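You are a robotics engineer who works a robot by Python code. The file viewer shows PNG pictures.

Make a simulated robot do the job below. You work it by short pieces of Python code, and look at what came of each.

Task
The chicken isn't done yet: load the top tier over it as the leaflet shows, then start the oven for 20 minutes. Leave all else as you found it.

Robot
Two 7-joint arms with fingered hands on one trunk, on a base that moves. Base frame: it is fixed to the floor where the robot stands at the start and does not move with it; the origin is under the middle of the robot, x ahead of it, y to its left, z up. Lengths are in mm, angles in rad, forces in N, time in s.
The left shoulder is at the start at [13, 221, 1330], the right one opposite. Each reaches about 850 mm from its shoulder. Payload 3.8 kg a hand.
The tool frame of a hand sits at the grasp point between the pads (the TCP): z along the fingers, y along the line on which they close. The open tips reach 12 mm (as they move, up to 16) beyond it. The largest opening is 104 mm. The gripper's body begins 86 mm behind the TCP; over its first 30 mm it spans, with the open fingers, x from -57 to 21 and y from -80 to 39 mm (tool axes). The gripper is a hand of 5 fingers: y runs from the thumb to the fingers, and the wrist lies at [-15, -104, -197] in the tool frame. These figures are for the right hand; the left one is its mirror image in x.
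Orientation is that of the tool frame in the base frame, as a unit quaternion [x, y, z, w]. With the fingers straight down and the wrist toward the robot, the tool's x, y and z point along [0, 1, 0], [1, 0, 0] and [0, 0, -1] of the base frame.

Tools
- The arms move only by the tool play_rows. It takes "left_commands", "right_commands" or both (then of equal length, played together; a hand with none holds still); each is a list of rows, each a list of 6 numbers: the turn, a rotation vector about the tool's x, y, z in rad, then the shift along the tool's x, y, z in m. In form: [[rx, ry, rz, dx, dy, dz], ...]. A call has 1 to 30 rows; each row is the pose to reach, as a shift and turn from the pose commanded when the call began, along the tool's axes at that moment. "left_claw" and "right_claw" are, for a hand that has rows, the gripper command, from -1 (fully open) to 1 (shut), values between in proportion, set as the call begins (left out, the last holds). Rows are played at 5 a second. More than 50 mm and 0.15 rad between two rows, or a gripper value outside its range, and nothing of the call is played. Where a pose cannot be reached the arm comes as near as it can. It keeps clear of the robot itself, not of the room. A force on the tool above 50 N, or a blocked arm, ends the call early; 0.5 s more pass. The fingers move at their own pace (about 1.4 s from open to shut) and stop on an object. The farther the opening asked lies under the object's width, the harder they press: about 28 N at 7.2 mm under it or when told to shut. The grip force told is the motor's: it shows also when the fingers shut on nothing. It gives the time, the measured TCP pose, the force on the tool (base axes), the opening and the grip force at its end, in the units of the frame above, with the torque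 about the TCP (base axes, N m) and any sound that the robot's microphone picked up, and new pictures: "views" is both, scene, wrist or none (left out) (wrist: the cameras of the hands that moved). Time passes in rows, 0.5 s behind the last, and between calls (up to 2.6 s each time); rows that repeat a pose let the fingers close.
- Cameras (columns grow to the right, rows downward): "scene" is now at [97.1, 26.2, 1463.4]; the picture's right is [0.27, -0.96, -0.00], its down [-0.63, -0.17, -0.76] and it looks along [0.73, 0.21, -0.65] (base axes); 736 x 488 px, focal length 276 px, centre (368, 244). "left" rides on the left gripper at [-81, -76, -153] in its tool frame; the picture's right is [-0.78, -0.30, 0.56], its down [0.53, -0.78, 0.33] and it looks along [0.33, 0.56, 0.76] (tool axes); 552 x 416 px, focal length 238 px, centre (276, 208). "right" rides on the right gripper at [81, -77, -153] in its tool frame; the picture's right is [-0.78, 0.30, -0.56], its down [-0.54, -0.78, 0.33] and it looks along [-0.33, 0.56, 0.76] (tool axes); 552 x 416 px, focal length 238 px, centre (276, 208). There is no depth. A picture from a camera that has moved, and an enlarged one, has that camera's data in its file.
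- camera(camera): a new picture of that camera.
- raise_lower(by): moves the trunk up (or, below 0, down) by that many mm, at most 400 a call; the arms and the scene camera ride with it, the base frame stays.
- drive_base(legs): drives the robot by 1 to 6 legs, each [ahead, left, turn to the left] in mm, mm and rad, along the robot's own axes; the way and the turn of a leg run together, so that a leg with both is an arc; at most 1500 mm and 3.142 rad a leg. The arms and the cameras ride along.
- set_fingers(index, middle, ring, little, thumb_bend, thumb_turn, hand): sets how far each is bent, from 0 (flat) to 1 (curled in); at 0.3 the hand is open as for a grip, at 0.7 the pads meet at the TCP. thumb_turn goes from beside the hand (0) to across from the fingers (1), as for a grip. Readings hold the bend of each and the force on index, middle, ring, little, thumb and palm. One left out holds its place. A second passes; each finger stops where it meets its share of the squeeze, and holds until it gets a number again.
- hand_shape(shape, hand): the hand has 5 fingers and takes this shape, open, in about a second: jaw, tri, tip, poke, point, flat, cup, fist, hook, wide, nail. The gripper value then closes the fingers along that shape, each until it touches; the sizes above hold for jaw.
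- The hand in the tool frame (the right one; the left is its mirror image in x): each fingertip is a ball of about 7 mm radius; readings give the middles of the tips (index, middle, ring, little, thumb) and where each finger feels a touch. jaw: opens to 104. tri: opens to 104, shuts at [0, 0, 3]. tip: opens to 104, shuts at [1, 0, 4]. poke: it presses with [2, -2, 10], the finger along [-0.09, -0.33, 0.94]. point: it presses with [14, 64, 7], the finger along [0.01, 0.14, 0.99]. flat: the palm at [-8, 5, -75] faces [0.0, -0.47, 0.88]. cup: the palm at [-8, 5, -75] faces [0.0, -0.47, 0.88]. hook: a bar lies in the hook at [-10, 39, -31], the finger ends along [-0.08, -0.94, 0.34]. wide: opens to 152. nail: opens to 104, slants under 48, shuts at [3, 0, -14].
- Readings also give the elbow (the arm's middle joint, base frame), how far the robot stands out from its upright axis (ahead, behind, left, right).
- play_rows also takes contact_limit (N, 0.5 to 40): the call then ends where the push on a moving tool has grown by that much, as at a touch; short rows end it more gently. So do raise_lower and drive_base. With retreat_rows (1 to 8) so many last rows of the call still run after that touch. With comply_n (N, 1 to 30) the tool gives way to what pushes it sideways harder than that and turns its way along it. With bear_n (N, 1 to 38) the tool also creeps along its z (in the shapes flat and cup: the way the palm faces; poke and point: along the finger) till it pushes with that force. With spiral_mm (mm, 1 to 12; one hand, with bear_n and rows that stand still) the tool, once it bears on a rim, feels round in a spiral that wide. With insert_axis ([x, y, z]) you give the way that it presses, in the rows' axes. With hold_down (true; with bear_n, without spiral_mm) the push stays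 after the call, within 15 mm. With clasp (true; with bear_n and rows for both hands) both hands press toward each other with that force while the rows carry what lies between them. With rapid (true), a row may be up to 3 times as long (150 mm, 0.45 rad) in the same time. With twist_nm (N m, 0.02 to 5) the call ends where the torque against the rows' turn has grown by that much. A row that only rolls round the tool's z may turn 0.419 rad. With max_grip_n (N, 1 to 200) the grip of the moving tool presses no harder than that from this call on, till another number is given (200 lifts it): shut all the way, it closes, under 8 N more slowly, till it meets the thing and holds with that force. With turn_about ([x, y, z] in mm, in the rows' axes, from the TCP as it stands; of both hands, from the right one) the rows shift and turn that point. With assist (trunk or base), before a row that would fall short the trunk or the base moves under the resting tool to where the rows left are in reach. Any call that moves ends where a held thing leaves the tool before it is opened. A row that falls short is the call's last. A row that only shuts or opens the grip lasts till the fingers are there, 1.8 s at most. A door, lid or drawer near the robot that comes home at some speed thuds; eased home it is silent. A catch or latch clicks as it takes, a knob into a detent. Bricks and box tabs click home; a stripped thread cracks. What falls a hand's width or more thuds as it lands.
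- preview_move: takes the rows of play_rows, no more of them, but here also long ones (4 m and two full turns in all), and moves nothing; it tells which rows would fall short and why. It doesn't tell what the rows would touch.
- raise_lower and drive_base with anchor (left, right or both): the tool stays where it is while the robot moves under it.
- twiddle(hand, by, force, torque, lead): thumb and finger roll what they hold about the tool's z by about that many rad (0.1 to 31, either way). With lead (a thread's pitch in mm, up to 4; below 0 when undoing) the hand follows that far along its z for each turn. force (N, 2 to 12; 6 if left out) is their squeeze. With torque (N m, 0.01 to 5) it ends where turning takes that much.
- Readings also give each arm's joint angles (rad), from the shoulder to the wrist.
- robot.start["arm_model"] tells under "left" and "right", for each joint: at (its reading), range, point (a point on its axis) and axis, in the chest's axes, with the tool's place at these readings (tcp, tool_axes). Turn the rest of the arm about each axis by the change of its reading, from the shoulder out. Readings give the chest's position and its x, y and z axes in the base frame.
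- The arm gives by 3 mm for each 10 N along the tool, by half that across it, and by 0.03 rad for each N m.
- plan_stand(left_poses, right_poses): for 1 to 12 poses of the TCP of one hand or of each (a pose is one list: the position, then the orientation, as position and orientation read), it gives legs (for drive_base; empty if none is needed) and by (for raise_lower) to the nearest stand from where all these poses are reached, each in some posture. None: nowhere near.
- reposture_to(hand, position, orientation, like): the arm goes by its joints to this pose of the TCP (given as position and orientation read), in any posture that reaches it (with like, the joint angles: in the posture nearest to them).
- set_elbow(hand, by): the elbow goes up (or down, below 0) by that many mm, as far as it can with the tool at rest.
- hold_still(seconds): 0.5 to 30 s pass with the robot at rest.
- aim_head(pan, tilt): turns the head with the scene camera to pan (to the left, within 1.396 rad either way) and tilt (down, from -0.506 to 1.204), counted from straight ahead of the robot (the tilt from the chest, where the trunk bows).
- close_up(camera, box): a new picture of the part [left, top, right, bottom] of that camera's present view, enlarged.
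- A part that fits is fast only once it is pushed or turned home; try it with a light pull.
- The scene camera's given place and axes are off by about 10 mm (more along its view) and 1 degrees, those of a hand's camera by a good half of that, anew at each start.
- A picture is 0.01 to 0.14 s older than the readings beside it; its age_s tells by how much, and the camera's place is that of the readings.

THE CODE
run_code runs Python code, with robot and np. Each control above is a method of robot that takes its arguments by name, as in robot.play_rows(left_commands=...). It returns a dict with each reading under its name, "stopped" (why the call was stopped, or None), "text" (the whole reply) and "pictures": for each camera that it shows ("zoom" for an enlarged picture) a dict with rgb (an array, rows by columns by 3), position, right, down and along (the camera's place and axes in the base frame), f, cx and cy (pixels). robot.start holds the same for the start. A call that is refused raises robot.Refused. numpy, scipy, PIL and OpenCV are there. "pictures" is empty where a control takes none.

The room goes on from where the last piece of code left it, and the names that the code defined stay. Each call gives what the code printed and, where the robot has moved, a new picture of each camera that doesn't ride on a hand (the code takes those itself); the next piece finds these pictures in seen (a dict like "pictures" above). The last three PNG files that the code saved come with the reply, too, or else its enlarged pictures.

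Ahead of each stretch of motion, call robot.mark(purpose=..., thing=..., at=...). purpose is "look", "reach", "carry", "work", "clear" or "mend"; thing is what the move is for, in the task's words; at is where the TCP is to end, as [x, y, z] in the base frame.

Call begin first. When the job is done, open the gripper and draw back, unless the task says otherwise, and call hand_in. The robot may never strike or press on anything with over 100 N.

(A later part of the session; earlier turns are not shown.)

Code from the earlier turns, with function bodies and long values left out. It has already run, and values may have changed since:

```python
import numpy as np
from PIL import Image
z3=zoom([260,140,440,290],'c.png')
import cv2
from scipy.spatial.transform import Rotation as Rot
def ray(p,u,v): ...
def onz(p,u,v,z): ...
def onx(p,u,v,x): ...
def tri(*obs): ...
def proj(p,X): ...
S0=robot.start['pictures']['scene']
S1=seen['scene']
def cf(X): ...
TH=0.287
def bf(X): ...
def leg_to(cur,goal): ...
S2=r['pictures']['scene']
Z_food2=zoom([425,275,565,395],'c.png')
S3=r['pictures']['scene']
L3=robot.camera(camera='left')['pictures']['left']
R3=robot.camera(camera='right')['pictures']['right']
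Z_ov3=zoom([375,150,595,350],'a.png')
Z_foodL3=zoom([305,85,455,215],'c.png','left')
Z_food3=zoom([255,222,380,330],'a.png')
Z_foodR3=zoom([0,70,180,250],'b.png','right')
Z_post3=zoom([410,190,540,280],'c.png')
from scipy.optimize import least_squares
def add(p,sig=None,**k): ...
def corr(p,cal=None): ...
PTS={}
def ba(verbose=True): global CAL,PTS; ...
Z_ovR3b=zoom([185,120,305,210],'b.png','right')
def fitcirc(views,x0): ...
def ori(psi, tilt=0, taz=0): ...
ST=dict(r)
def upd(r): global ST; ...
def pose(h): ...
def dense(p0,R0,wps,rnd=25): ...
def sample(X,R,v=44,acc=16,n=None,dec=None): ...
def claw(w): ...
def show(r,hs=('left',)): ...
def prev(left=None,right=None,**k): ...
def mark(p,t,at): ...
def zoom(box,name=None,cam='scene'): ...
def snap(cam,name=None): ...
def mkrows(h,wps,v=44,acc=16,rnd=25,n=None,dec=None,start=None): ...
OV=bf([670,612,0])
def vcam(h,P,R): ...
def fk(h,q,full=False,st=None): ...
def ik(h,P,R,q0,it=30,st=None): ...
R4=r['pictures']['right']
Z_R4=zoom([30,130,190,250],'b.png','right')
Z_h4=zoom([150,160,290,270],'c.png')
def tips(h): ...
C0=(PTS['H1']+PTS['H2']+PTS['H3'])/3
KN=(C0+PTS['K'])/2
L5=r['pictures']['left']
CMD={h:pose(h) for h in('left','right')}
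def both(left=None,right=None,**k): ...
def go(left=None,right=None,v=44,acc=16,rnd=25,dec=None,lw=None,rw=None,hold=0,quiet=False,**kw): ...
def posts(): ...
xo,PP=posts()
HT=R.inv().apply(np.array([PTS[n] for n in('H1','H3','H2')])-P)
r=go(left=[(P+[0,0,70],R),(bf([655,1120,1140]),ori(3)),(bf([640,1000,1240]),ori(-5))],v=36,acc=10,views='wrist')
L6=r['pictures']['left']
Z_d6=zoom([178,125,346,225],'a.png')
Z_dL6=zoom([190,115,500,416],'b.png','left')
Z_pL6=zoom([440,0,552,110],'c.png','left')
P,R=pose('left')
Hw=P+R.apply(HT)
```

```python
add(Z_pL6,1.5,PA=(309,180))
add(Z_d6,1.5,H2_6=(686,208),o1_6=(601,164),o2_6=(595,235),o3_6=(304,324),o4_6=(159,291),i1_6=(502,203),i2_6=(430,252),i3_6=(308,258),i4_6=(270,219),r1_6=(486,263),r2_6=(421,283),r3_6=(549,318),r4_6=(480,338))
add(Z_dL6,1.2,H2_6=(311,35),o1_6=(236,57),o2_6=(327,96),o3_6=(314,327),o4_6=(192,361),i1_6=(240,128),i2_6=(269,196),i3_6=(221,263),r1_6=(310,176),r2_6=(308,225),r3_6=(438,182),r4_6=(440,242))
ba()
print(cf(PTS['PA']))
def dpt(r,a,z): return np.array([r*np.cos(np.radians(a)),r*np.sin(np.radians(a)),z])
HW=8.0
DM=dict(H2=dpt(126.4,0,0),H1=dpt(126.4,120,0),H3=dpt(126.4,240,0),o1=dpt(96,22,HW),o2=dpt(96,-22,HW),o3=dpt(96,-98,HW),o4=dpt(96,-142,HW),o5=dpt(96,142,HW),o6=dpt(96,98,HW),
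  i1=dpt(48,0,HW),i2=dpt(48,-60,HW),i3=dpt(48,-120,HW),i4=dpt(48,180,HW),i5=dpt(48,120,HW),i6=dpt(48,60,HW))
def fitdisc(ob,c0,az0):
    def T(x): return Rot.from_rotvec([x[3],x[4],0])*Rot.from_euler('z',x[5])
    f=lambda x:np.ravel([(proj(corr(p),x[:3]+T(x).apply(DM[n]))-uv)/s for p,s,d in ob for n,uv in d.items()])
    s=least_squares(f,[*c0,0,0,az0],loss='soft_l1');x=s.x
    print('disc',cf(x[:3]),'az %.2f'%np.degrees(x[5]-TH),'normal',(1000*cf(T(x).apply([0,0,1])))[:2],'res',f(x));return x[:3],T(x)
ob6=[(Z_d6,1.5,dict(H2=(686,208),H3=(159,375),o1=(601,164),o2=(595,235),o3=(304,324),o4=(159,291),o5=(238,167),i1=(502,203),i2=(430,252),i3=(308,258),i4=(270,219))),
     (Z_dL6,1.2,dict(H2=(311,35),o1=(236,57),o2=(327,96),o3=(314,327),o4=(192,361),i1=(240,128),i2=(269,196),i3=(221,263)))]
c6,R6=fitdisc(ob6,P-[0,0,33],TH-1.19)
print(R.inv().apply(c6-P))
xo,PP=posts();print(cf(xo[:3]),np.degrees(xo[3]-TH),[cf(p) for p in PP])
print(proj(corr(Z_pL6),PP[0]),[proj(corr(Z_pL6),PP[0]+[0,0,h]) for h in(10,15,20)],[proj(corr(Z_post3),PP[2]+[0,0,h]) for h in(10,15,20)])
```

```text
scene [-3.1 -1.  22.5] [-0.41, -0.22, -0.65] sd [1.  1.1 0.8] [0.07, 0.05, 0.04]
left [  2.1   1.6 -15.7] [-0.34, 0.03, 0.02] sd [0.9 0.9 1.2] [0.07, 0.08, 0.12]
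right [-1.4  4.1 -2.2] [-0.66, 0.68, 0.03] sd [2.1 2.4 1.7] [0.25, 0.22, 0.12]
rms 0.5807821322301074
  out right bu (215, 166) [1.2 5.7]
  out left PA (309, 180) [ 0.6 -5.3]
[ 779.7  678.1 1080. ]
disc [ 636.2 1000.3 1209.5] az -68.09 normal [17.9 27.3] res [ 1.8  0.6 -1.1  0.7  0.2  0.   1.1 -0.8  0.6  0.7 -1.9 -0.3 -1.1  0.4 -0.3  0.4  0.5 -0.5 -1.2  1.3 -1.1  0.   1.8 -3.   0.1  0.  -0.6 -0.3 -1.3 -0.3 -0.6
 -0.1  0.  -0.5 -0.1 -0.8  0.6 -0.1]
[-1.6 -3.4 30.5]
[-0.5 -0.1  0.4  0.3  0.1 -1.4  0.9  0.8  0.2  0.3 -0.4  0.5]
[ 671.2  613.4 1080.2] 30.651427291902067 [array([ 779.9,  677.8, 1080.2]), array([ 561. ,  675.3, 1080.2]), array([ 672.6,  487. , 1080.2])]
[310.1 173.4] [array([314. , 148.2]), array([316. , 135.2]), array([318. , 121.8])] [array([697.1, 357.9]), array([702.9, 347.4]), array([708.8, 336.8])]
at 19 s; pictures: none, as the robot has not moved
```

```python
GR=(R.inv().apply(c6-P),R.inv()*R6)   # disc in tool
def tool_for(c,Rd,G):
    Rt=Rd*G[1].inv();return np.array(c,float)-Rt.apply(G[0]),Rt
Rgoal=Rot.from_euler('z',xo[3]-2*np.pi/3)
pa,Ra=tool_for([*xo[:2],1216],Rgoal,GR);pb,_=tool_for([*xo[:2],1112],Rgoal,GR)
w=[(pa+bf([-5,110,0]),Ra),(pa,Ra),(pb,Ra)]
c=both(left=w,v=32,acc=9,rnd=13,dec=6);t=robot.preview_move(**c)['text'];print(t)
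if 'every row' in t:
    r=go(left=w,v=32,acc=9,rnd=13,dec=6,views='wrist');L7=r['pictures']['left'];print(r['left_fingertips'])
    Z_d7=zoom([385,160,590,300],'a.png');Z_R7=zoom([0,110,235,290],'b.png','right');Z_L7=zoom([190,100,520,416],'c.png','left')
```

```text
every row is in reach
left fingertips at the last pose, as now bent (base frame): [[487.0, 768.0, 1141.0], [491.0, 785.0, 1141.0], [472.0, 804.0, 1210.0], [474.0, 816.0, 1216.0], [459.0, 781.0, 1142.0]]
left err [2.6 0.3 1.6] ang 0.008
t 24.2 stopped: None
left cf [ 676.8  613.2 1144.2] psi -26.0 tilt 1.6 F [-0.5, -0.1, -3.6] T [0.0, -0.02, 0.0] w 15.9 ff [11.8, 15.1, 0.0, 0.1, 24.1, 0.1] elb [ 400.7  939.8 1272.1] q [1.333, 0.276, -1.21, 1.428, 0.89, -1.279, 0.62]
  > left_touch: [[-7.4, 10.8, 4.9], [6.4, 13.2, 4.2], -, -, [-0.3, -10.3, 3.5]]
[[-8.8, 15.2, 3.5], [8.4, 16.3, 3.9], [25.7, -5.3, -64.9], [36.5, -4.5, -71.6], [-0.9, -15.3, 2.0]]
at 24 s; pictures: scene, a.png, b.png, c.png
```

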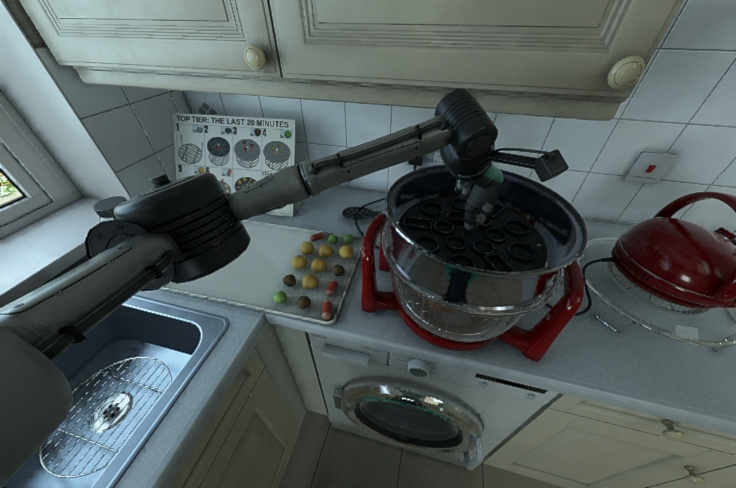

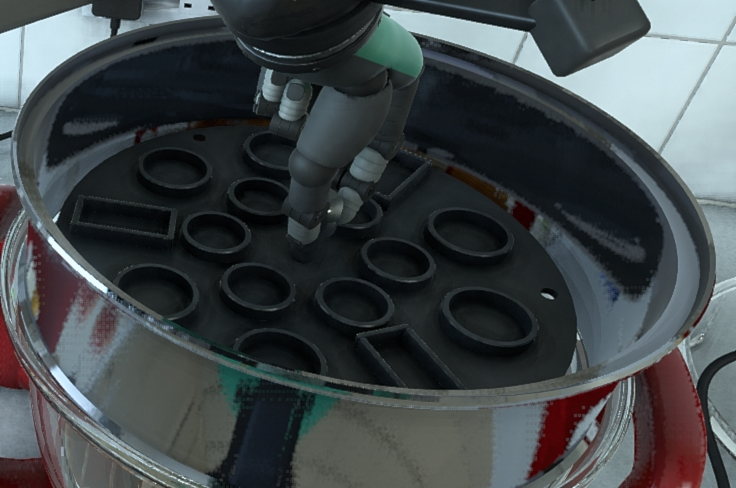

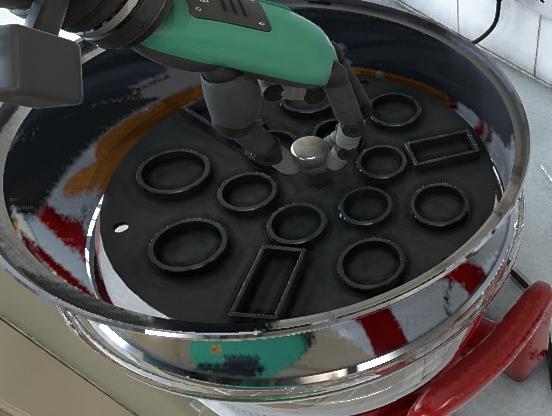

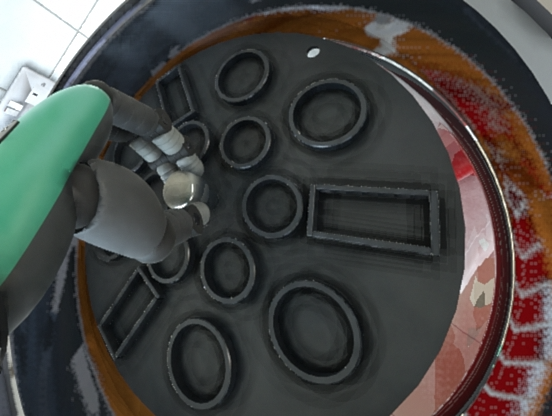

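```python
Z_hB=zoom([520,228,556,264],'a.png');Z_hC=zoom([36,195,72,222],'b.png','right');Z_hA=zoom([425,182,461,218],'c.png')
ob7=[(Z_d7,1.2,dict(H2=(549,294),H1=(199,137),o1=(470,233),o2=(489,316),o5=(175,168),i1=(397,260),i2=(354,302),i3=(258,287),i4=(216,231))),
     (Z_R7,1.0,dict(H3=(121,228),o3=(188,244),o4=(173,171),o2=(370,263),o1=(439,204),i3=(247,191),i2=(296,223),i1=(365,205),i6=(383,161))),
     (Z_L7,1.2,dict(H2=(313,52),o1=(242,75),o2=(328,112),o3=(314,330),o4=(199,365),i1=(246,142),i2=(272,205),i3=(227,270)))]
P,R=pose('left')
for o in ([ob7[0],ob7[1]],[ob7[0]],[ob7[1]],[ob7[2]],ob7): c7,R7=fitdisc(o,P-[0,0,31],TH-1.56)
print('posts',cf(xo[:3]),np.degrees(xo[3]-TH)-120)
print(Z_d7['position'],Z_post3['position'],Z_R7['position'],Z_R4['position'])
```

```text
disc [ 677.6  615.1 1113.1] az -89.90 normal [-4.8  5.6] res [-0.1  0.3  0.5  0.6 -0.4 -1.5 -0.5 -0.4  0.1 -1.  -0.  -1.  -0.1 -0.9 -0.2 -1.4 -0.2  0.2 -0.8  0.2  0.   0.5  1.1  0.2  0.3  0.4  0.   0.4  0.3  0.6 -0.1
  0.5 -0.   0.9 -1.5  0.7]
disc [ 676.9  615.1 1113.2] az -89.73 normal [-9.2  5.3] res [ 0.1  0.6  0.2  0.6 -0.3 -1.3 -0.2  0.4 -0.1 -0.7  0.2 -0.4  0.2  0.   0.1 -0.3 -0.2  0.9]
disc [ 677.6  614.7 1114.3] az -90.02 normal [-10.6   8.1] res [-0.6 -0.1 -0.   0.2  1.3 -0.2  0.2  0.   0.2 -0.3  0.4  0.1 -0.2  0.1  0.   0.3 -1.3 -0.1]
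disc [ 672.   613.5 1114.2] az -88.97 normal [ -0.4 -14.8] res [ 1.1 -0.1 -0.4  0.6 -0.9 -0.3  0.4  0.1 -0.7 -0.6 -0.6 -0.3  0.6  0.3  0.6  0.2]
disc [ 676.8  615.  1113.2] az -89.81 normal [-8.3  4.1] res [ 0.2  1.   0.4  0.6 -0.1 -1.  -0.1  0.6  0.1 -0.8  0.3 -0.3  0.2  0.1  0.1 -0.4 -0.1  0.8 -1.8  1.3 -0.8  1.7  0.   1.1 -0.3  1.3 -0.5  0.9 -0.6  1.4 -0.9
  1.4 -0.7  1.6 -2.3  1.1 -3.5 -0.4 -4.3 -0.1 -7.   0.2 -8.6 -3.1 -5.5 -6.1 -5.2 -0.7 -5.4 -0.4 -4.7 -2.3]
posts [ 671.2  613.4 1080.2] -89.34857270809793
[   4.9  719.2 1462.8] [   4.3  719.3 1463.3] [ 394.5  448.  1492. ] [ 393.6  448.1 1493.3]
at 24 s; pictures: a.png, b.png, c.png
```

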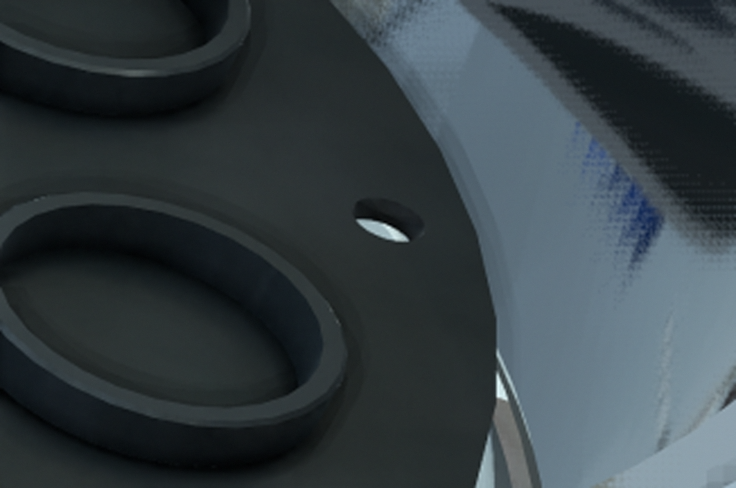

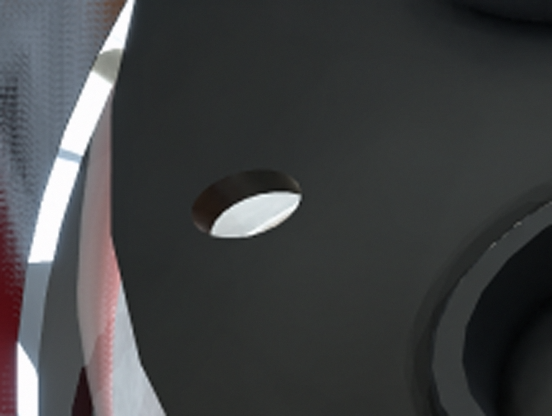

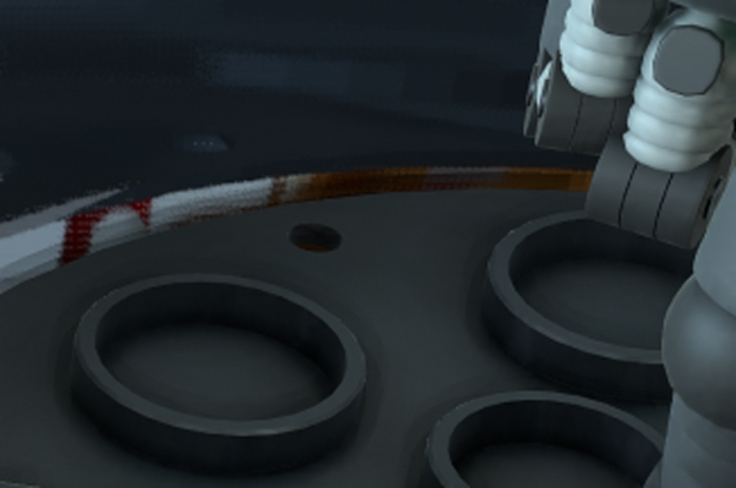

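```python
c7,R7=fitdisc(ob7[:2],P-[0,0,31],TH-1.56)
GRm=(R.inv().apply(c7-P),R.inv()*R7)
GRc=(CMD['left'][1].inv().apply(c7-CMD['left'][0]),CMD['left'][1].inv()*R7)
def discnow():
    P,R=pose('left');c=P+R.apply(GRm[0]);Rd=R*GRm[1];x=Rd.apply([1,0,0])
    print('disc now',cf(c),'az %.2f'%np.degrees(np.arctan2(x[1],x[0])-TH),'n',1000*cf(Rd.apply([0,0,1]))[:2]);return c,Rd
r=go(left=[tool_for([*xo[:2],1103],Rgoal,GRc)],v=8,acc=6)
c,Rd=discnow()
e=xo[:2]-c[:2]
if np.linalg.norm(e)<2.5:
    r=go(left=[tool_for([*(xo[:2]+e),1100],Rgoal,GRc),tool_for([*(xo[:2]+e),1080],Rgoal,GRc)],v=4,acc=4,rnd=0,contact_limit=4.5,views='wrist')
    discnow()
    Z_hB=zoom([515,240,551,276],'a.png');Z_hC=zoom([40,205,80,235],'b.png','right');Z_hA=zoom([422,195,458,231],'c.png')
```

```text
disc [ 677.6  615.1 1113.1] az -89.90 normal [-4.8  5.6] res [-0.1  0.3  0.5  0.6 -0.4 -1.5 -0.5 -0.4  0.1 -1.  -0.  -1.  -0.1 -0.9 -0.2 -1.4 -0.2  0.2 -0.8  0.2  0.   0.5  1.1  0.2  0.3  0.4  0.   0.4  0.3  0.6 -0.1
  0.5 -0.   0.9 -1.5  0.7]
left err [0.9 1.4 0.4] ang 0.005
t 25.1 stopped: None
left cf [ 668.8  612.3 1132.9] psi -25.5 tilt 1.7 F [0.5, 0.1, -3.2] T [-0.03, -0.01, 0.0] w 15.9 ff [11.8, 15.2, 0.0, 0.0, 24.1, 0.0] elb [ 404.9  938.  1265. ] q [1.316, 0.279, -1.222, 1.454, 0.866, -1.286, 0.649]
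  > left_touch: [[-6.6, 11.3, 4.2], [5.9, 11.9, 3.8], -, -, [0.3, -9.5, 2.7]]
disc now [ 669.5  614.5 1101.9] az -89.41 n [-0.8 -3.4]
left err [0.9 1.6 7.2] ang 0.007
t 27.1 stopped: stopped in row 7 (left hand): the force on the tool changed by as much as was asked; the commanded pose now lies on the row's line, as far along as the tool got
left cf [ 670.5  611.4 1116.7] psi -25.5 tilt 1.5 F [-0.5, -0.5, -1.3] T [-0.03, 0.02, 0.0] w 15.8 ff [11.5, 14.3, 0.0, 0.0, 24.9, 0.0] elb [ 401.7  936.2 1254.5] q [1.288, 0.272, -1.234, 1.435, 0.841, -1.255, 0.648]
  > left_touch: [[-7.4, 11.3, 3.0], [6.4, 12.5, 4.2], -, -, [-0.6, -11.4, 2.7]]
disc now [ 671.1  613.5 1085.7] az -89.41 n [ 0.2 -0.8]
at 27 s; pictures: scene, a.png, b.png, c.png
```

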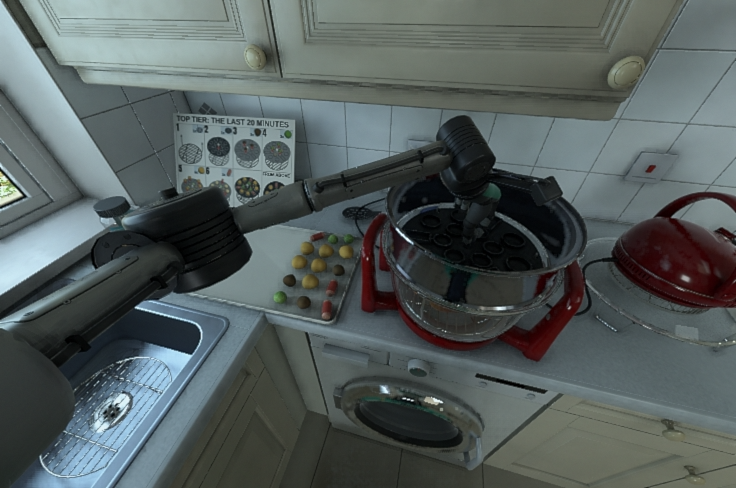

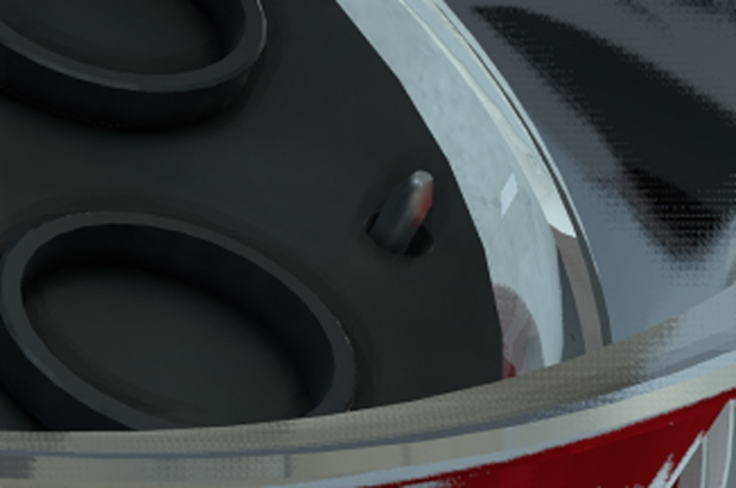

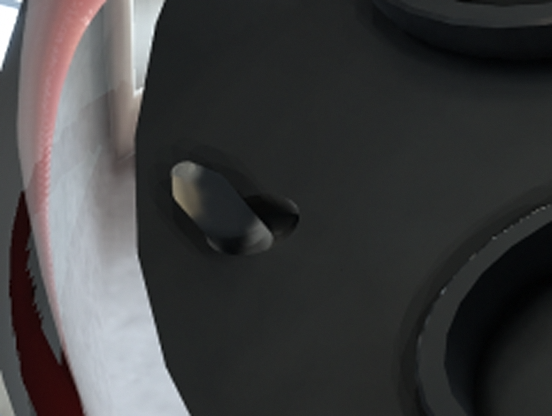

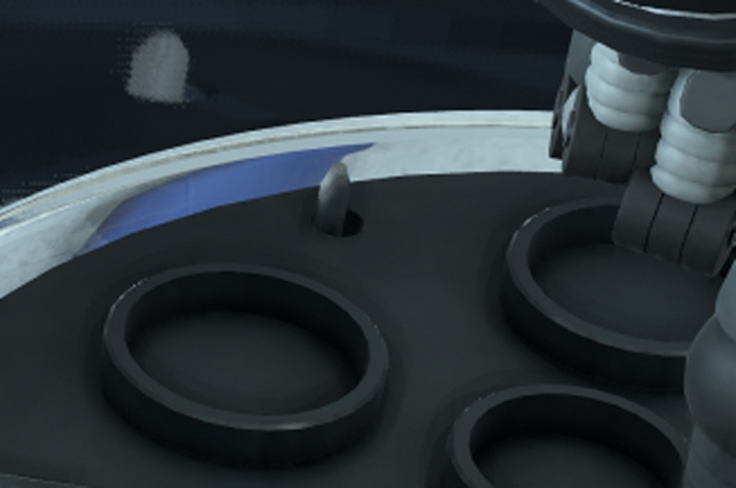

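```python
Z_d8=zoom([385,165,590,300]);Z_R8=zoom([0,110,235,290],None,'right');Z_L8=zoom([190,100,520,416],None,'left')
ST8=dict(ST)
FOOD=['B1','B2','B3','G1','G2','G3','P1','P2','P3','P4','P5','P6','S1','S2','S3']
def segment(p,uv,rad):
    im=np.ascontiguousarray(p['rgb']);H,W=im.shape[:2];u,v=uv;m=int(rad*2.0)
    x0,x1,y0,y1=max(0,int(u-m)),min(W,int(u+m)),max(0,int(v-m)),min(H,int(v+m))
    sub=im[y0:y1,x0:x1].astype(float)+3
    ch=sub/sub.sum(2,keepdims=True);ch=cv2.GaussianBlur(ch,(0,0),1.0)
    yy,xx=np.mgrid[y0:y1,x0:x1];d=np.hypot(xx+.5-u,yy+.5-v)
    fg=np.median(ch[d<rad*.45],0)
    sat=ch.max(2)-ch.min(2);ring=(d>rad*1.3)&(sat<np.percentile(sat[d>rad*1.3],60));bg=np.median(ch[ring],0)
    w=(fg-bg);s=((ch-bg)@w)/(w@w)
    mk=(s>0.3).astype(np.uint8);mk=cv2.morphologyEx(mk,cv2.MORPH_OPEN,np.ones((5,5),np.uint8))
    n,lab=cv2.connectedComponents(mk);l=lab[int(v)-y0,int(u)-x0]
    cs,_=cv2.findContours((lab==l).astype(np.uint8),cv2.RETR_EXTERNAL,cv2.CHAIN_APPROX_NONE)
    c=max(cs,key=len)[:,0,:]+[x0+.5,y0+.5]
    return c[(c[:,0]>2)&(c[:,0]<W-2)&(c[:,1]>2)&(c[:,1]<H-2)]
Z_food9=zoom([255,222,380,330])
VW=[Z_food2,Z_food3,Z_foodL3,Z_foodR3];CON={}
ims=[]
for p in VW:
    im=p['rgb'].copy();q=corr(p)
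    for n in FOOD:
        X=PTS[n];rad={'B':14,'G':13,'P':19,'S':18}[n[0]]*q['f']/((X-q['position'])@q['along'])
        c=segment(p,proj(q,X),rad);CON[(id(p),n)]=c
        for u,v in c.astype(int): im[v,u]=[0,255,255]
    ims.append(im)
Image.fromarray(np.hstack([ims[0],ims[1]])).save('a.png');Image.fromarray(np.hstack([ims[2],ims[3]])).save('b.png');Image.fromarray(Z_L8['rgb']).save('c.png')
```

```text
at 27 s; pictures: a.png, b.png, c.png
```

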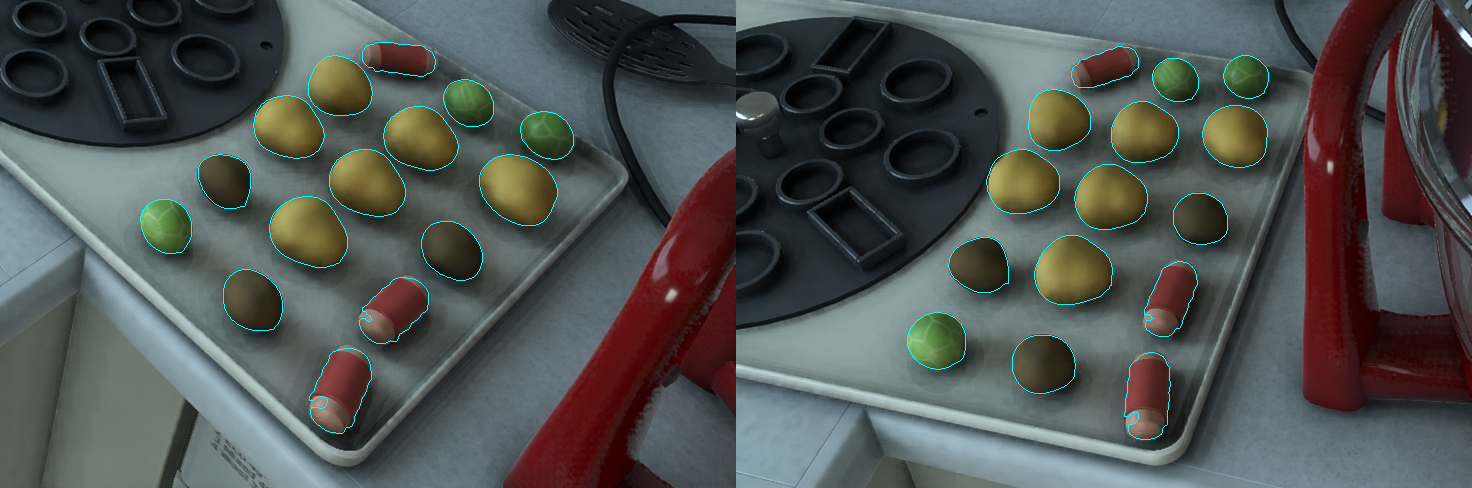

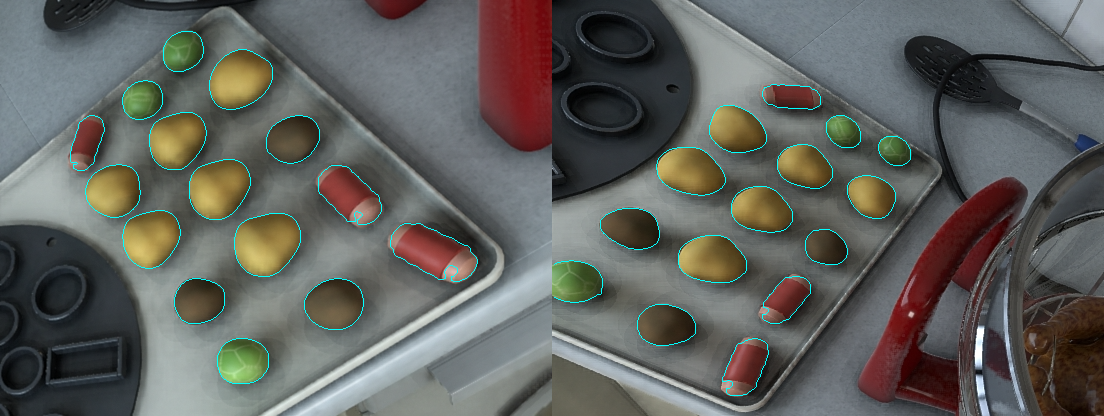

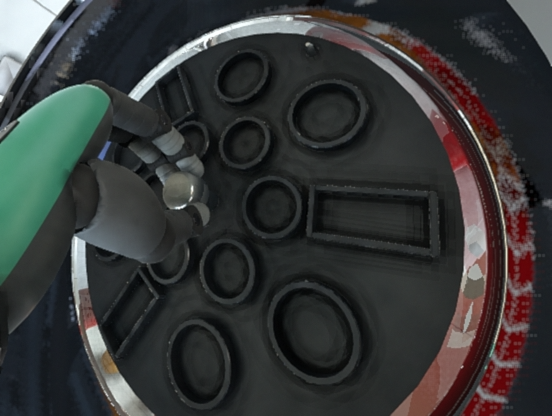

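```python
for p,s,d in ob7: add(p,s,**{n+'_7':uv for n,uv in d.items()})
ba()
for o in ([ob7[0],ob7[1]],[ob7[2]]): c7,R7=fitdisc(o,c7,TH-1.56)
xo,PP=posts();print(cf(xo[:3]),np.degrees(xo[3]-TH))
SH={}
def rays(n):
    O=[];D=[]
    for p in VW:
        q=corr(p);c=CON[(id(p),n)]
        if n[0]=='S': c=cv2.convexHull(c.astype(np.float32))[:,0,:]
        for u,v in c[::(1 if n[0]=='S' else 4)]:
            o,d=ray(q,u,v);O.append(o);D.append(d)
    return np.array(O),np.array(D)
for n in FOOD:
    O,D=rays(n)
    if n[0]!='S':
        def f(x):
            M=np.diag(1/x[3:6])@Rot.from_euler('z',-x[6]).as_matrix();o=(O-x[:3])@M.T;d=D@M.T;d/=np.linalg.norm(d,axis=1)[:,None]
            return np.r_[(np.linalg.norm(np.cross(o,d),axis=1)-1)*x[3:6].mean(),0.3*(x[3]-x[4]),0.3*(x[3]+x[4]-2*x[5])]
        s=least_squares(f,[*PTS[n],16,15,15,0.3]);x=s.x
    else:
        def f(x):
            a=np.array([np.cos(x[6]),np.sin(x[6]),0]);ts=np.linspace(-1,1,41)*(x[3]-x[4])
            dd=np.linalg.norm(np.cross((x[:3]+ts[:,None]*a)[None]-O[:,None],D[:,None]),axis=2).min(1)
            return np.r_[dd-x[4],x[5]-x[4]]
        s=min([least_squares(f,[*PTS[n],22,10,10,a]) for a in(0,-.8)],key=lambda s:s.cost);x=s.x
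    SH[n]=x;print(n,cf(x[:3]),'semi',x[3:6],'az %.0f'%np.degrees(x[6]-TH),'bottom %.1f'%(x[2]-x[5]),'rms %.2f'%np.sqrt(np.mean(s.fun**2)))
# well sizes
q=corr(Z_L7)
for nm,pts in dict(outer_in=[(277,320),(352,345),(305,288),(325,373)],inner_in=[(248,205),(298,207),(272,180),(273,233)],rect=[(316,192),(430,197),(430,246),(314,231)]).items():
    X=np.array([onz(q,u,v,c7[2]+8) for u,v in pts]);print(nm,[round(np.linalg.norm(X[i]-X[j]),1) for i,j in((0,1),(2,3),(1,2),(0,3))])
```

```text
scene [-4.4  0.1 22.8] [-0.37, -0.19, -0.67] sd [1.  1.1 0.7] [0.07, 0.05, 0.04]
left [ -0.6   2.1 -13.8] [-0.38, 0.27, 0.13] sd [0.9 0.9 1. ] [0.07, 0.08, 0.11]
right [-6.1  8.7 -3.8] [-0.32, 1.02, 0.22] sd [2.1 2.1 1.6] [0.23, 0.22, 0.12]
rms 0.685601172820434
  out right PA (259, 105) [-1.5 -1.1]
  out left ck (12, 122) [0. 3.]
  out right bu (215, 166) [1.3 5.7]
  out left H2 (307, 32) [2.6 0.4]
  out right PA (326, 247) [-1.  -4.7]
  out left PA (309, 180) [ 2.5 -4.7]
disc [ 675.9  616.1 1112.8] az -89.91 normal [-8.9  6. ] res [ 0.3  1.   0.5  0.6 -0.  -1.1 -0.2  0.6  0.  -0.8  0.2 -0.3 -0.  -0.  -0.3 -0.5 -0.4  0.8 -1.3  0.1  0.   0.1  0.7  0.1  0.8 -0.5  0.2 -0.5  0.2  0.2  0.
 -0.1  0.1  0.2 -1.6  0.1]
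disc [ 674.   615.2 1113.7] az -89.12 normal [  3.4 -14.7] res [ 1.1 -0.1 -0.4  0.6 -0.9 -0.3  0.4  0.1 -0.7 -0.6 -0.6 -0.3  0.6  0.3  0.6  0.2]
[-0.6  0.3  0.9  0.6  0.3 -2.4  0.5  0.8 -0.1  0.5 -0.2  0.3]
[ 670.   614.2 1079.8] 30.7230017967818
B1 [615.1 999.6 929.2] semi [14.7 16.2 14.7] az -15 bottom 914.5 rms 0.71
B2 [563.5 938.1 928.6] semi [15.  16.  14.2] az -9 bottom 914.4 rms 0.47
B3 [680.4 895.2 928.4] semi [14.8 16.3 14.1] az -23 bottom 914.3 rms 0.47
G1 [563.3 998.2 927.2] semi [14.1 15.2 14.3] az -25 bottom 912.9 rms 0.40
G2 [792.8 952.  928.2] semi [15.5 13.6 13.9] az 64 bottom 914.2 rms 0.35
G3 [807.4 909.  928.2] semi [13.5 14.9 13.7] az -17 bottom 914.5 rms 0.34
P1 [ 730.9 1005.4  934.2] semi [20.  18.8 17.9] az 40 bottom 916.3 rms 0.76
P2 [735.6 950.8 932.7] semi [18.9 20.4 18.3] az 18 bottom 914.4 rms 0.70
P3 [745.4 895.3 934.3] semi [18.9 20.6 18.5] az -21 bottom 915.8 rms 0.60
P4 [ 676.4 1002.7  933.5] semi [18.4 20.5 18.7] az 17 bottom 914.9 rms 0.66
P5 [678.9 949.1 932.6] semi [18.9 20.6 18.1] az 15 bottom 914.5 rms 0.71
P6 [621.8 947.1 932.6] semi [18.7 20.5 18.3] az 3440 bottom 914.3 rms 0.77
S1 [ 796.3 1002.8  924.4] semi [23.  10.3 10.3] az -44 bottom 914.1 rms 0.34
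S2 [623.9 892.2 924.3] semi [23.2 10.8 10.8] az 2 bottom 913.6 rms 0.40
S3 [561.9 881.1 924.5] semi [23.7 10.9 10.9] az 17 bottom 913.6 rms 0.38
outer_in [np.float64(35.7), np.float64(36.3), np.float64(29.6), np.float64(29.2)]
inner_in [np.float64(31.1), np.float64(31.6), np.float64(22.7), np.float64(23.1)]
rect [np.float64(50.8), np.float64(49.9), np.float64(22.1), np.float64(21.4)]
at 27 s; pictures: none, as the robot has not moved
```

```python
def ontool(p,u,v,P,R,x):
    o,d=ray(corr(p),u,v);o=R.inv().apply(o-P);d=R.inv().apply(d);return o+d*(x-o[0])/d[0]
P4_,R4_=bf([678.2,1171.9,1005.6]),ori(4.9)
for n,(u,v,x) in dict(th_tip=(402,358,0),th_d=(397,338,-9),th_m=(362,290,0),th_b=(365,225,0),ix_tip=(480,284,-9),ix_d=(489,262,-17),ix_m=(484,222,-17),ix_k=(440,170,-17)).items():
    print(n,ontool(Z_h4,u,v,P4_,R4_,x))
P,R=pose('left')
Zs=zoom([455,170,525,250],'a.png');Zr=zoom([70,130,175,210],'b.png','right')
for Z,nm in((Zs,'a.png'),(Zr,'b.png')):
    im=Z['rgb'].copy();q=corr(Z)
    im=np.clip(255*(im/255.)**0.6,0,255).astype(np.uint8)
    if nm=='b.png':
      for y in range(-60,61,20):
        for z in range(-100,11,20):
            u,v=proj(q,P+R.apply([-5,y,z]));cv2.circle(im,(int(u),int(v)),2,(255,0,0) if y and z else (255,255,0),-1)
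    Image.fromarray(im).save(nm)
print(ST['left_fingertips'])
```

```text
th_tip [  0.  -38.9   3.2]
th_d [ -9.  -45.9 -18.4]
th_m [  0.  -45.7 -49.7]
th_b [  0.  -25.9 -77.7]
ix_tip [-9.  31.7  2.2]
ix_d [-17.   35.8 -12.2]
ix_m [-17.   43.3 -35.8]
ix_k [-17.   22.4 -83.9]
[[-9.3, 13.7, 3.2], [8.4, 15.7, 4.0], [24.9, -3.9, -65.0], [36.5, -4.5, -71.6], [-0.4, -13.8, 1.8]]
at 27 s; pictures: a.png, b.png
```

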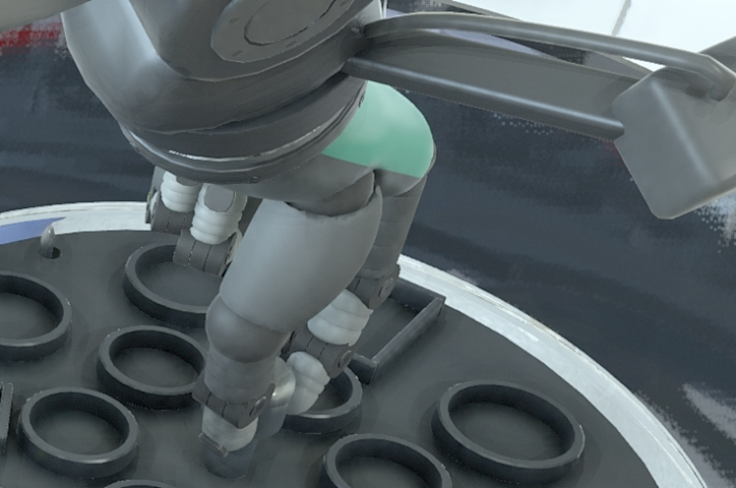

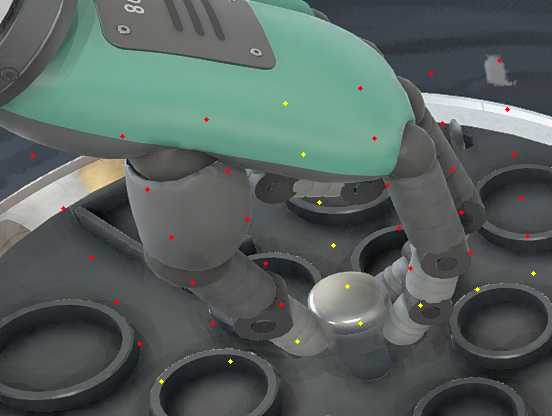

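```python
def T(*o): 
    X,e=tri(*[(corr(p),u,v) for p,u,v in o]);return cf(X),e
print('pelmet corner',T((S3,616,118),(R4,289,121),(S0,180,92),(S1,436,125)))
print('door corner',T((S3,635,91),(R4,293,103)))
print('lh front foot',T((Z_food3,598,392),(Z_foodR3,328,385),(Z_foodL3,530,125)))
print('lh front bend',T((Z_ov3,88,232),(Z_foodR3,372,278),(L3,436,42)))
print('lh rear bend',T((Z_ov3,120,168),(Z_foodR3,455,195),(L3,408,18)))
print(cf(onz(corr(Z_food3),672,212,910)),cf(onz(corr(Z_food3),598,396,910)))
print('leaflet',T((S3,294,217),(S2,484,257),(R3,73,55)),T((S3,296,120),(S2,532,168),(L3,192,51))if 0 else '')
Zc=zoom([230,20,350,140],'a.png','right');Zl=zoom([560,180,736,360],'b.png')
```

```text
pelmet corner (array([ 810.2,  417.3, 1300.3]), [3.0, 0.6, 3.4, 1.8])
door corner (array([ 796.1,  416.5, 1341.4]), [6.3, 6.3])
lh front foot (array([602.7, 794.9, 907.5]), [2.0, 2.8, 4.3])
lh front bend (array([ 638.9,  805.6, 1075. ]), [4.1, 5.0, 6.8])
lh rear bend (array([ 733.1,  795.1, 1073.5]), [1.1, 1.4, 2.1])
[734.4 785.3 910. ] [596.3 794.  910. ]
leaflet (array([ 876. , 1121.4,  923.6]), [3.1, 2.4, 1.7])
at 27 s; pictures: a.png, b.png
```

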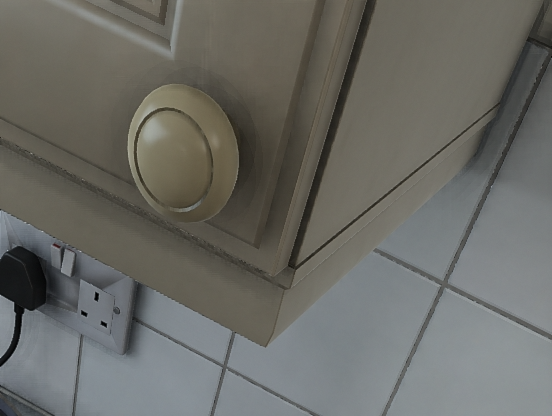

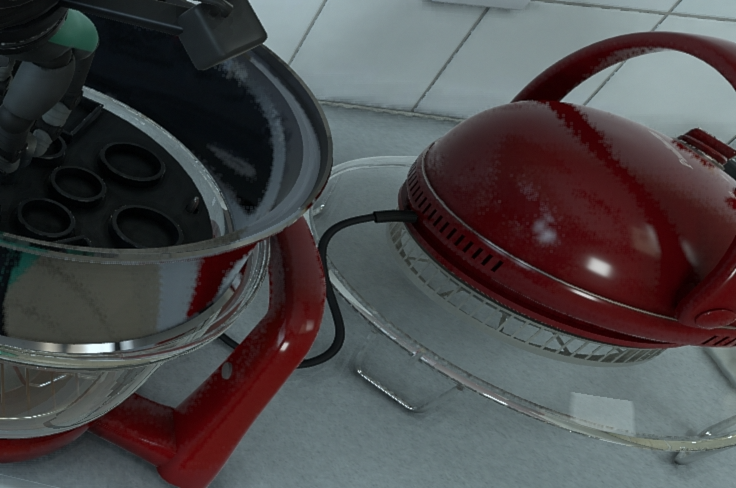

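```python
print(T((Z_food3,437,457),(Z_foodR3,203,409),(Z_foodL3,500,268),(Z_food2,345,460)),T((Z_foodR3,388,168),(Z_foodL3,228,10),(Z_food2,626,178)))
for p,pts in((Z_food3,[(470,385),(520,245),(560,120),(300,437),(100,391),(500,63),(300,32)]),(Z_foodL3,[(450,205),(300,65),(400,332),(150,70)])):
    print([cf(onz(corr(p),u,v,922))[:2].round().tolist() for u,v in pts])
```

```text
(array([538.5, 859.5, 914.1]), [0.7, 1.3, 0.6, 0.7]) (array([824.9, 866.9, 918.8]), [3.0, 1.9, 1.2])
[[577.0, 856.0], [675.0, 861.0], [783.0, 869.0], [527.0, 926.0], [525.0, 1035.0], [826.0, 923.0], [822.0, 1065.0]]
[[583.0, 857.0], [735.0, 860.0], [531.0, 920.0], [820.0, 934.0]]
at 27 s; pictures: none, as the robot has not moved
```

```python
RC=Rot.from_euler('z',-TH)
def seg(a,b,n=3): return [np.array(a,float)+(np.array(b,float)-a)*t for t in np.linspace(0,1,n)]
def handsph(w):
    h=w/2+8;S=[];k=(h-15)/20
    for x in(-9,9):
        S+=seg([x,h,3.5,7],[x,27+13*k,-11,8],3)+seg([x,27+13*k,-11,8],[x,35+11*k,-29,8.5],3)[1:]+seg([x,35+11*k,-29,8.5],[x,32,-72,10],5)[1:]
    S+=seg([0,-h,3,7],[0,-27-17*k,-14,9.5],4)+seg([0,-27-17*k,-14,9.5],[0,-42-3*k,-46,11.5],4)[1:]+seg([0,-42-3*k,-46,11.5],[0,-28,-78,19],3)[1:]
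    S+=seg([28,30,-74,10],[27,16,-38,9],4)+seg([27,-6,-45,8.5],[25,-5,-65,7],2)+seg([47,25,-82,10],[45,16,-48,9],4)+seg([40,-5,-55,8.5],[37,-5,-70,7],2)
    S+=[np.array([x,y,z,17.]) for x in(-6,17,41) for y,z in((22,-86),(-5,-98),(-35,-108))]
    S+=[np.array(s,float) for s in([15,-50,-130,40],[15,-80,-165,44],[15,-104,-197,58],[-86,-82,-162,32],[-50,-90,-175,20])]
    return np.array(S)
def dseg(X,a,b):
    a=np.array(a,float);b=np.array(b,float);t=np.clip((X-a)@(b-a)/((b-a)@(b-a)),0,1);return np.linalg.norm(X-a-t[:,None]*(b-a),axis=1)
OC=np.array([670.6,613.9]);DZ=1085.5;AZ0=30.6
def wellpos(r,a): return np.r_[OC+r*np.array([np.cos(np.radians(a+AZ0-30)),np.sin(np.radians(a+AZ0-30))]),DZ]
RAD={'B':15.3,'G':14.3,'P':19.3,'S':10.6}
LOC={n:('tray',cf(SH[n][:3]),np.degrees(SH[n][6]-TH)) for n in FOOD}
def dbox2(a,b): return np.where((a>0)&(b>0),np.hypot(a,b),np.maximum(a,b))
def env(X,loc,skip=None):
    D={};r=np.linalg.norm(X[:,:2]-OC,axis=1);z=X[:,2]
    D['tray']=z-914
    D['rim']=np.minimum.reduce([dseg(X,[530,855,920],[826,866,920]),dseg(X,[530,855,920],[524,1400,920]),dseg(X,[826,866,920],[820,1400,920])])-2
    D['ring']=dbox2(np.maximum(147-r,r-170),z-1182)
    D['disc']=dbox2(r-140,z-DZ)
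    nn=793-(X[:,1]-420)*.028
    D['cup']=np.minimum(dbox2(dbox2(nn-X[:,0],415-X[:,1]),1336-z),dbox2(dbox2(nn+13-X[:,0],415-X[:,1]),1297-z))
    D['ck']=np.minimum(np.linalg.norm(X-[775,455,1372],axis=1),np.linalg.norm(X-[759,1051,1372],axis=1))-22
    D['hand']=np.minimum.reduce([dseg(X,[603,793,910],[632,803,1075]),dseg(X,[632,803,1075],[733,797,1075]),dseg(X,[733,797,1075],[742,788,910])])-17
    D['leaf']=dbox2(dbox2(870+(z-915)*.25-X[:,0],1110-X[:,1]),z-1230)
    D['knob']=np.minimum(dbox2(r-12.5,np.maximum(z-DZ-39,DZ+21-z)),dbox2(r-7,z-DZ-39))
    d=[dseg(X,wellpos(126.4,a),wellpos(126.4,a)+[0,0,12])-3 for a in(30,150,270)]
    d+=[dbox2(np.linalg.norm(X[:,:2]-wellpos(48,a)[:2],axis=1)-19,z-DZ-8) for a in range(30,360,60)]
    d+=[dbox2(np.linalg.norm(X[:,:2]-wellpos(96,a+s)[:2],axis=1)-23,z-DZ-8) for a in(30,150,270) for s in(-22,22)]
    d+=[dbox2(dseg(X*[1,1,0],wellpos(85,a)*[1,1,0],wellpos(115,a)*[1,1,0])-14.5,z-DZ-8) for a in(90,210,330)]
    D['wells']=np.min(d,0)
    for n,(wh,c,az) in loc.items():
        if n==skip: continue
        if n[0]=='S':
            a=13*np.array([np.cos(np.radians(az)),np.sin(np.radians(az)),0]);D[n]=dseg(X,c-a,c+a)-RAD['S']
        else: D[n]=np.linalg.norm(X-c,axis=1)-RAD[n[0]]-.7
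    return D
def clear(Pc,Rb,w,loc,skip=None,lifts=(0,),full=False):
    S=handsph(w);X0=(RC*Rb).apply(S[:,:3])+Pc
    X=np.concatenate([X0+(np.array([0,0,l]) if np.isscalar(l) else l) for l in lifts]);rr=np.tile(S[:,3],len(lifts))
    D={k:float((v-rr).min()) for k,v in env(X,loc,skip).items()}
    return D
def worst(D,k=3,ex=()): return ' '.join('%s %.1f'%(a,b) for a,b in sorted(((a,b) for a,b in D.items() if a not in ex),key=lambda t:t[1])[:k])
WOPEN={'B':40,'G':37,'P':48,'S':31}
def scanpick(n,loc,rng=range(-120,61,10),tl=0):
    out=[]
    for psi in rng:
        c=loc[n][1]+[0,0,4];D=clear(c,ori(psi,tl,180),WOPEN[n[0]],loc,n,(0,10,20,35));D.pop('tray')
        out.append((psi,min(D.values()),min(D,key=D.get)))
    return out
loc=dict(LOC)
for n in ['B1','B2','B3','G1','G2','G3']:
    print(n,' '.join('%d:%.0f%s'%(a,b,c if b<3 else '') for a,b,c in scanpick(n,loc)));loc.pop(n)
for n in ['P1','P2','P3','P4','P5','P6']:
    print(n,' '.join('%d:%.0f%s'%(a,b,c if b<3 else '') for a,b,c in scanpick(n,loc)))
```

```text
B1 -120:-2P6 -110:-6P6 -100:-8P6 -90:-7P6 -80:-6P6 -70:-8P6 -60:-7P6 -50:-4P6 -40:1P6 -30:3 -20:-0P4 -10:-1P4 0:-1G1 10:-1G1 20:-1P4 30:1P4 40:5 50:10 60:5
B2 -120:6 -110:8 -100:6 -90:5 -80:6 -70:7 -60:6 -50:8 -40:7 -30:4 -20:-0P6 -10:-3P6 0:-3P6 10:-1P6 20:-3P6 30:-2P6 40:1P6 50:5 60:-4hand
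B3 -120:2rim -110:-2P5 -100:-7P5 -90:-8P5 -80:-7P5 -70:-4P5 -60:1P5 -50:2rim -40:4 -30:5 -20:2P3 -10:-0S2 0:-10hand 10:-22hand 20:-25ring 30:-35ring 40:-39ring 50:-37ring 60:-29ring
G1 -120:7 -110:10 -100:14 -90:18 -80:20 -70:17 -60:14 -50:11 -40:8 -30:6 -20:4 -10:3 0:3rim 10:3rim 20:4 30:5 40:8 50:10 60:14
G2 -120:1S1 -110:-1S1 -100:-5G3 -90:-7G3 -80:-6G3 -70:-4G3 -60:-6G3 -50:-7G3 -40:-4G3 -30:0G3 -20:0P2 -10:-3P2 0:-5P2 10:-4P2 20:-1P2 30:1rim 40:1S1 50:-1S1 60:-1S1
G3 -120:1rim -110:4 -100:7 -90:4 -80:1rim -70:-0rim -60:0rim -50:1rim -40:1rim -30:-0rim -20:0rim -10:-4hand 0:-17hand 10:-24hand 20:-16hand 30:-0rim 40:0rim 50:-7hand 60:-13hand
P1 -120:-1P2 -110:-5P2 -100:-7P2 -90:-5P2 -80:-6P2 -70:-7P2 -60:-5P2 -50:-1P2 -40:4 -30:4 -20:-1P4 -10:-6P4 0:-8P4 10:-7P4 20:-4P4 30:1P4 40:7 50:11 60:6
P2 -120:2P3 -110:-3P3 -100:-6P3 -90:-9P1 -80:-9P1 -70:-6P3 -60:-6P3 -50:-3P3 -40:2P3 -30:5 -20:-0P5 -10:-5P5 0:-6P5 10:-6P5 20:-2P5 30:-5hand 40:-7hand 50:-3hand 60:-2P1
P3 -120:6 -110:5 -100:-1P2 -90:-4P2 -80:-6P2 -70:-4P2 -60:-1P2 -50:4 -40:6 -30:8 -20:-2hand -10:-15hand 0:-22hand 10:-23hand 20:-27ring 30:-30ring 40:-26ring 50:-17ring 60:-29ring
P4 -120:-3P5 -110:-7P5 -100:-8P5 -90:-6P5 -80:-7P5 -70:-8P5 -60:-6P5 -50:-1P5 -40:2P1 -30:-3P1 -20:-7P1 -10:-8P1 0:-6P1 10:-7P1 20:-8P1 30:-5P1 40:-1P1 50:4 60:4
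P5 -120:3 -110:-2P4 -100:-7P4 -90:-9P4 -80:-9P4 -70:-5P4 -60:0P4 -50:6 -40:3 -30:-2P2 -20:-5P2 -10:-5P2 0:-6P6 10:-5P6 20:-5P2 30:-10hand 40:-11hand 50:-10hand 60:-5hand
P6 -120:7 -110:6 -100:6 -90:7 -80:6 -70:6 -60:6 -50:8 -40:4 -30:-1P5 -20:-4P5 -10:-5P5 0:-3P5 10:-5P5 20:-5P5 30:-3P5 40:-10hand 50:-14hand 60:-10hand
at 27 s; pictures: none, as the robot has not moved
```

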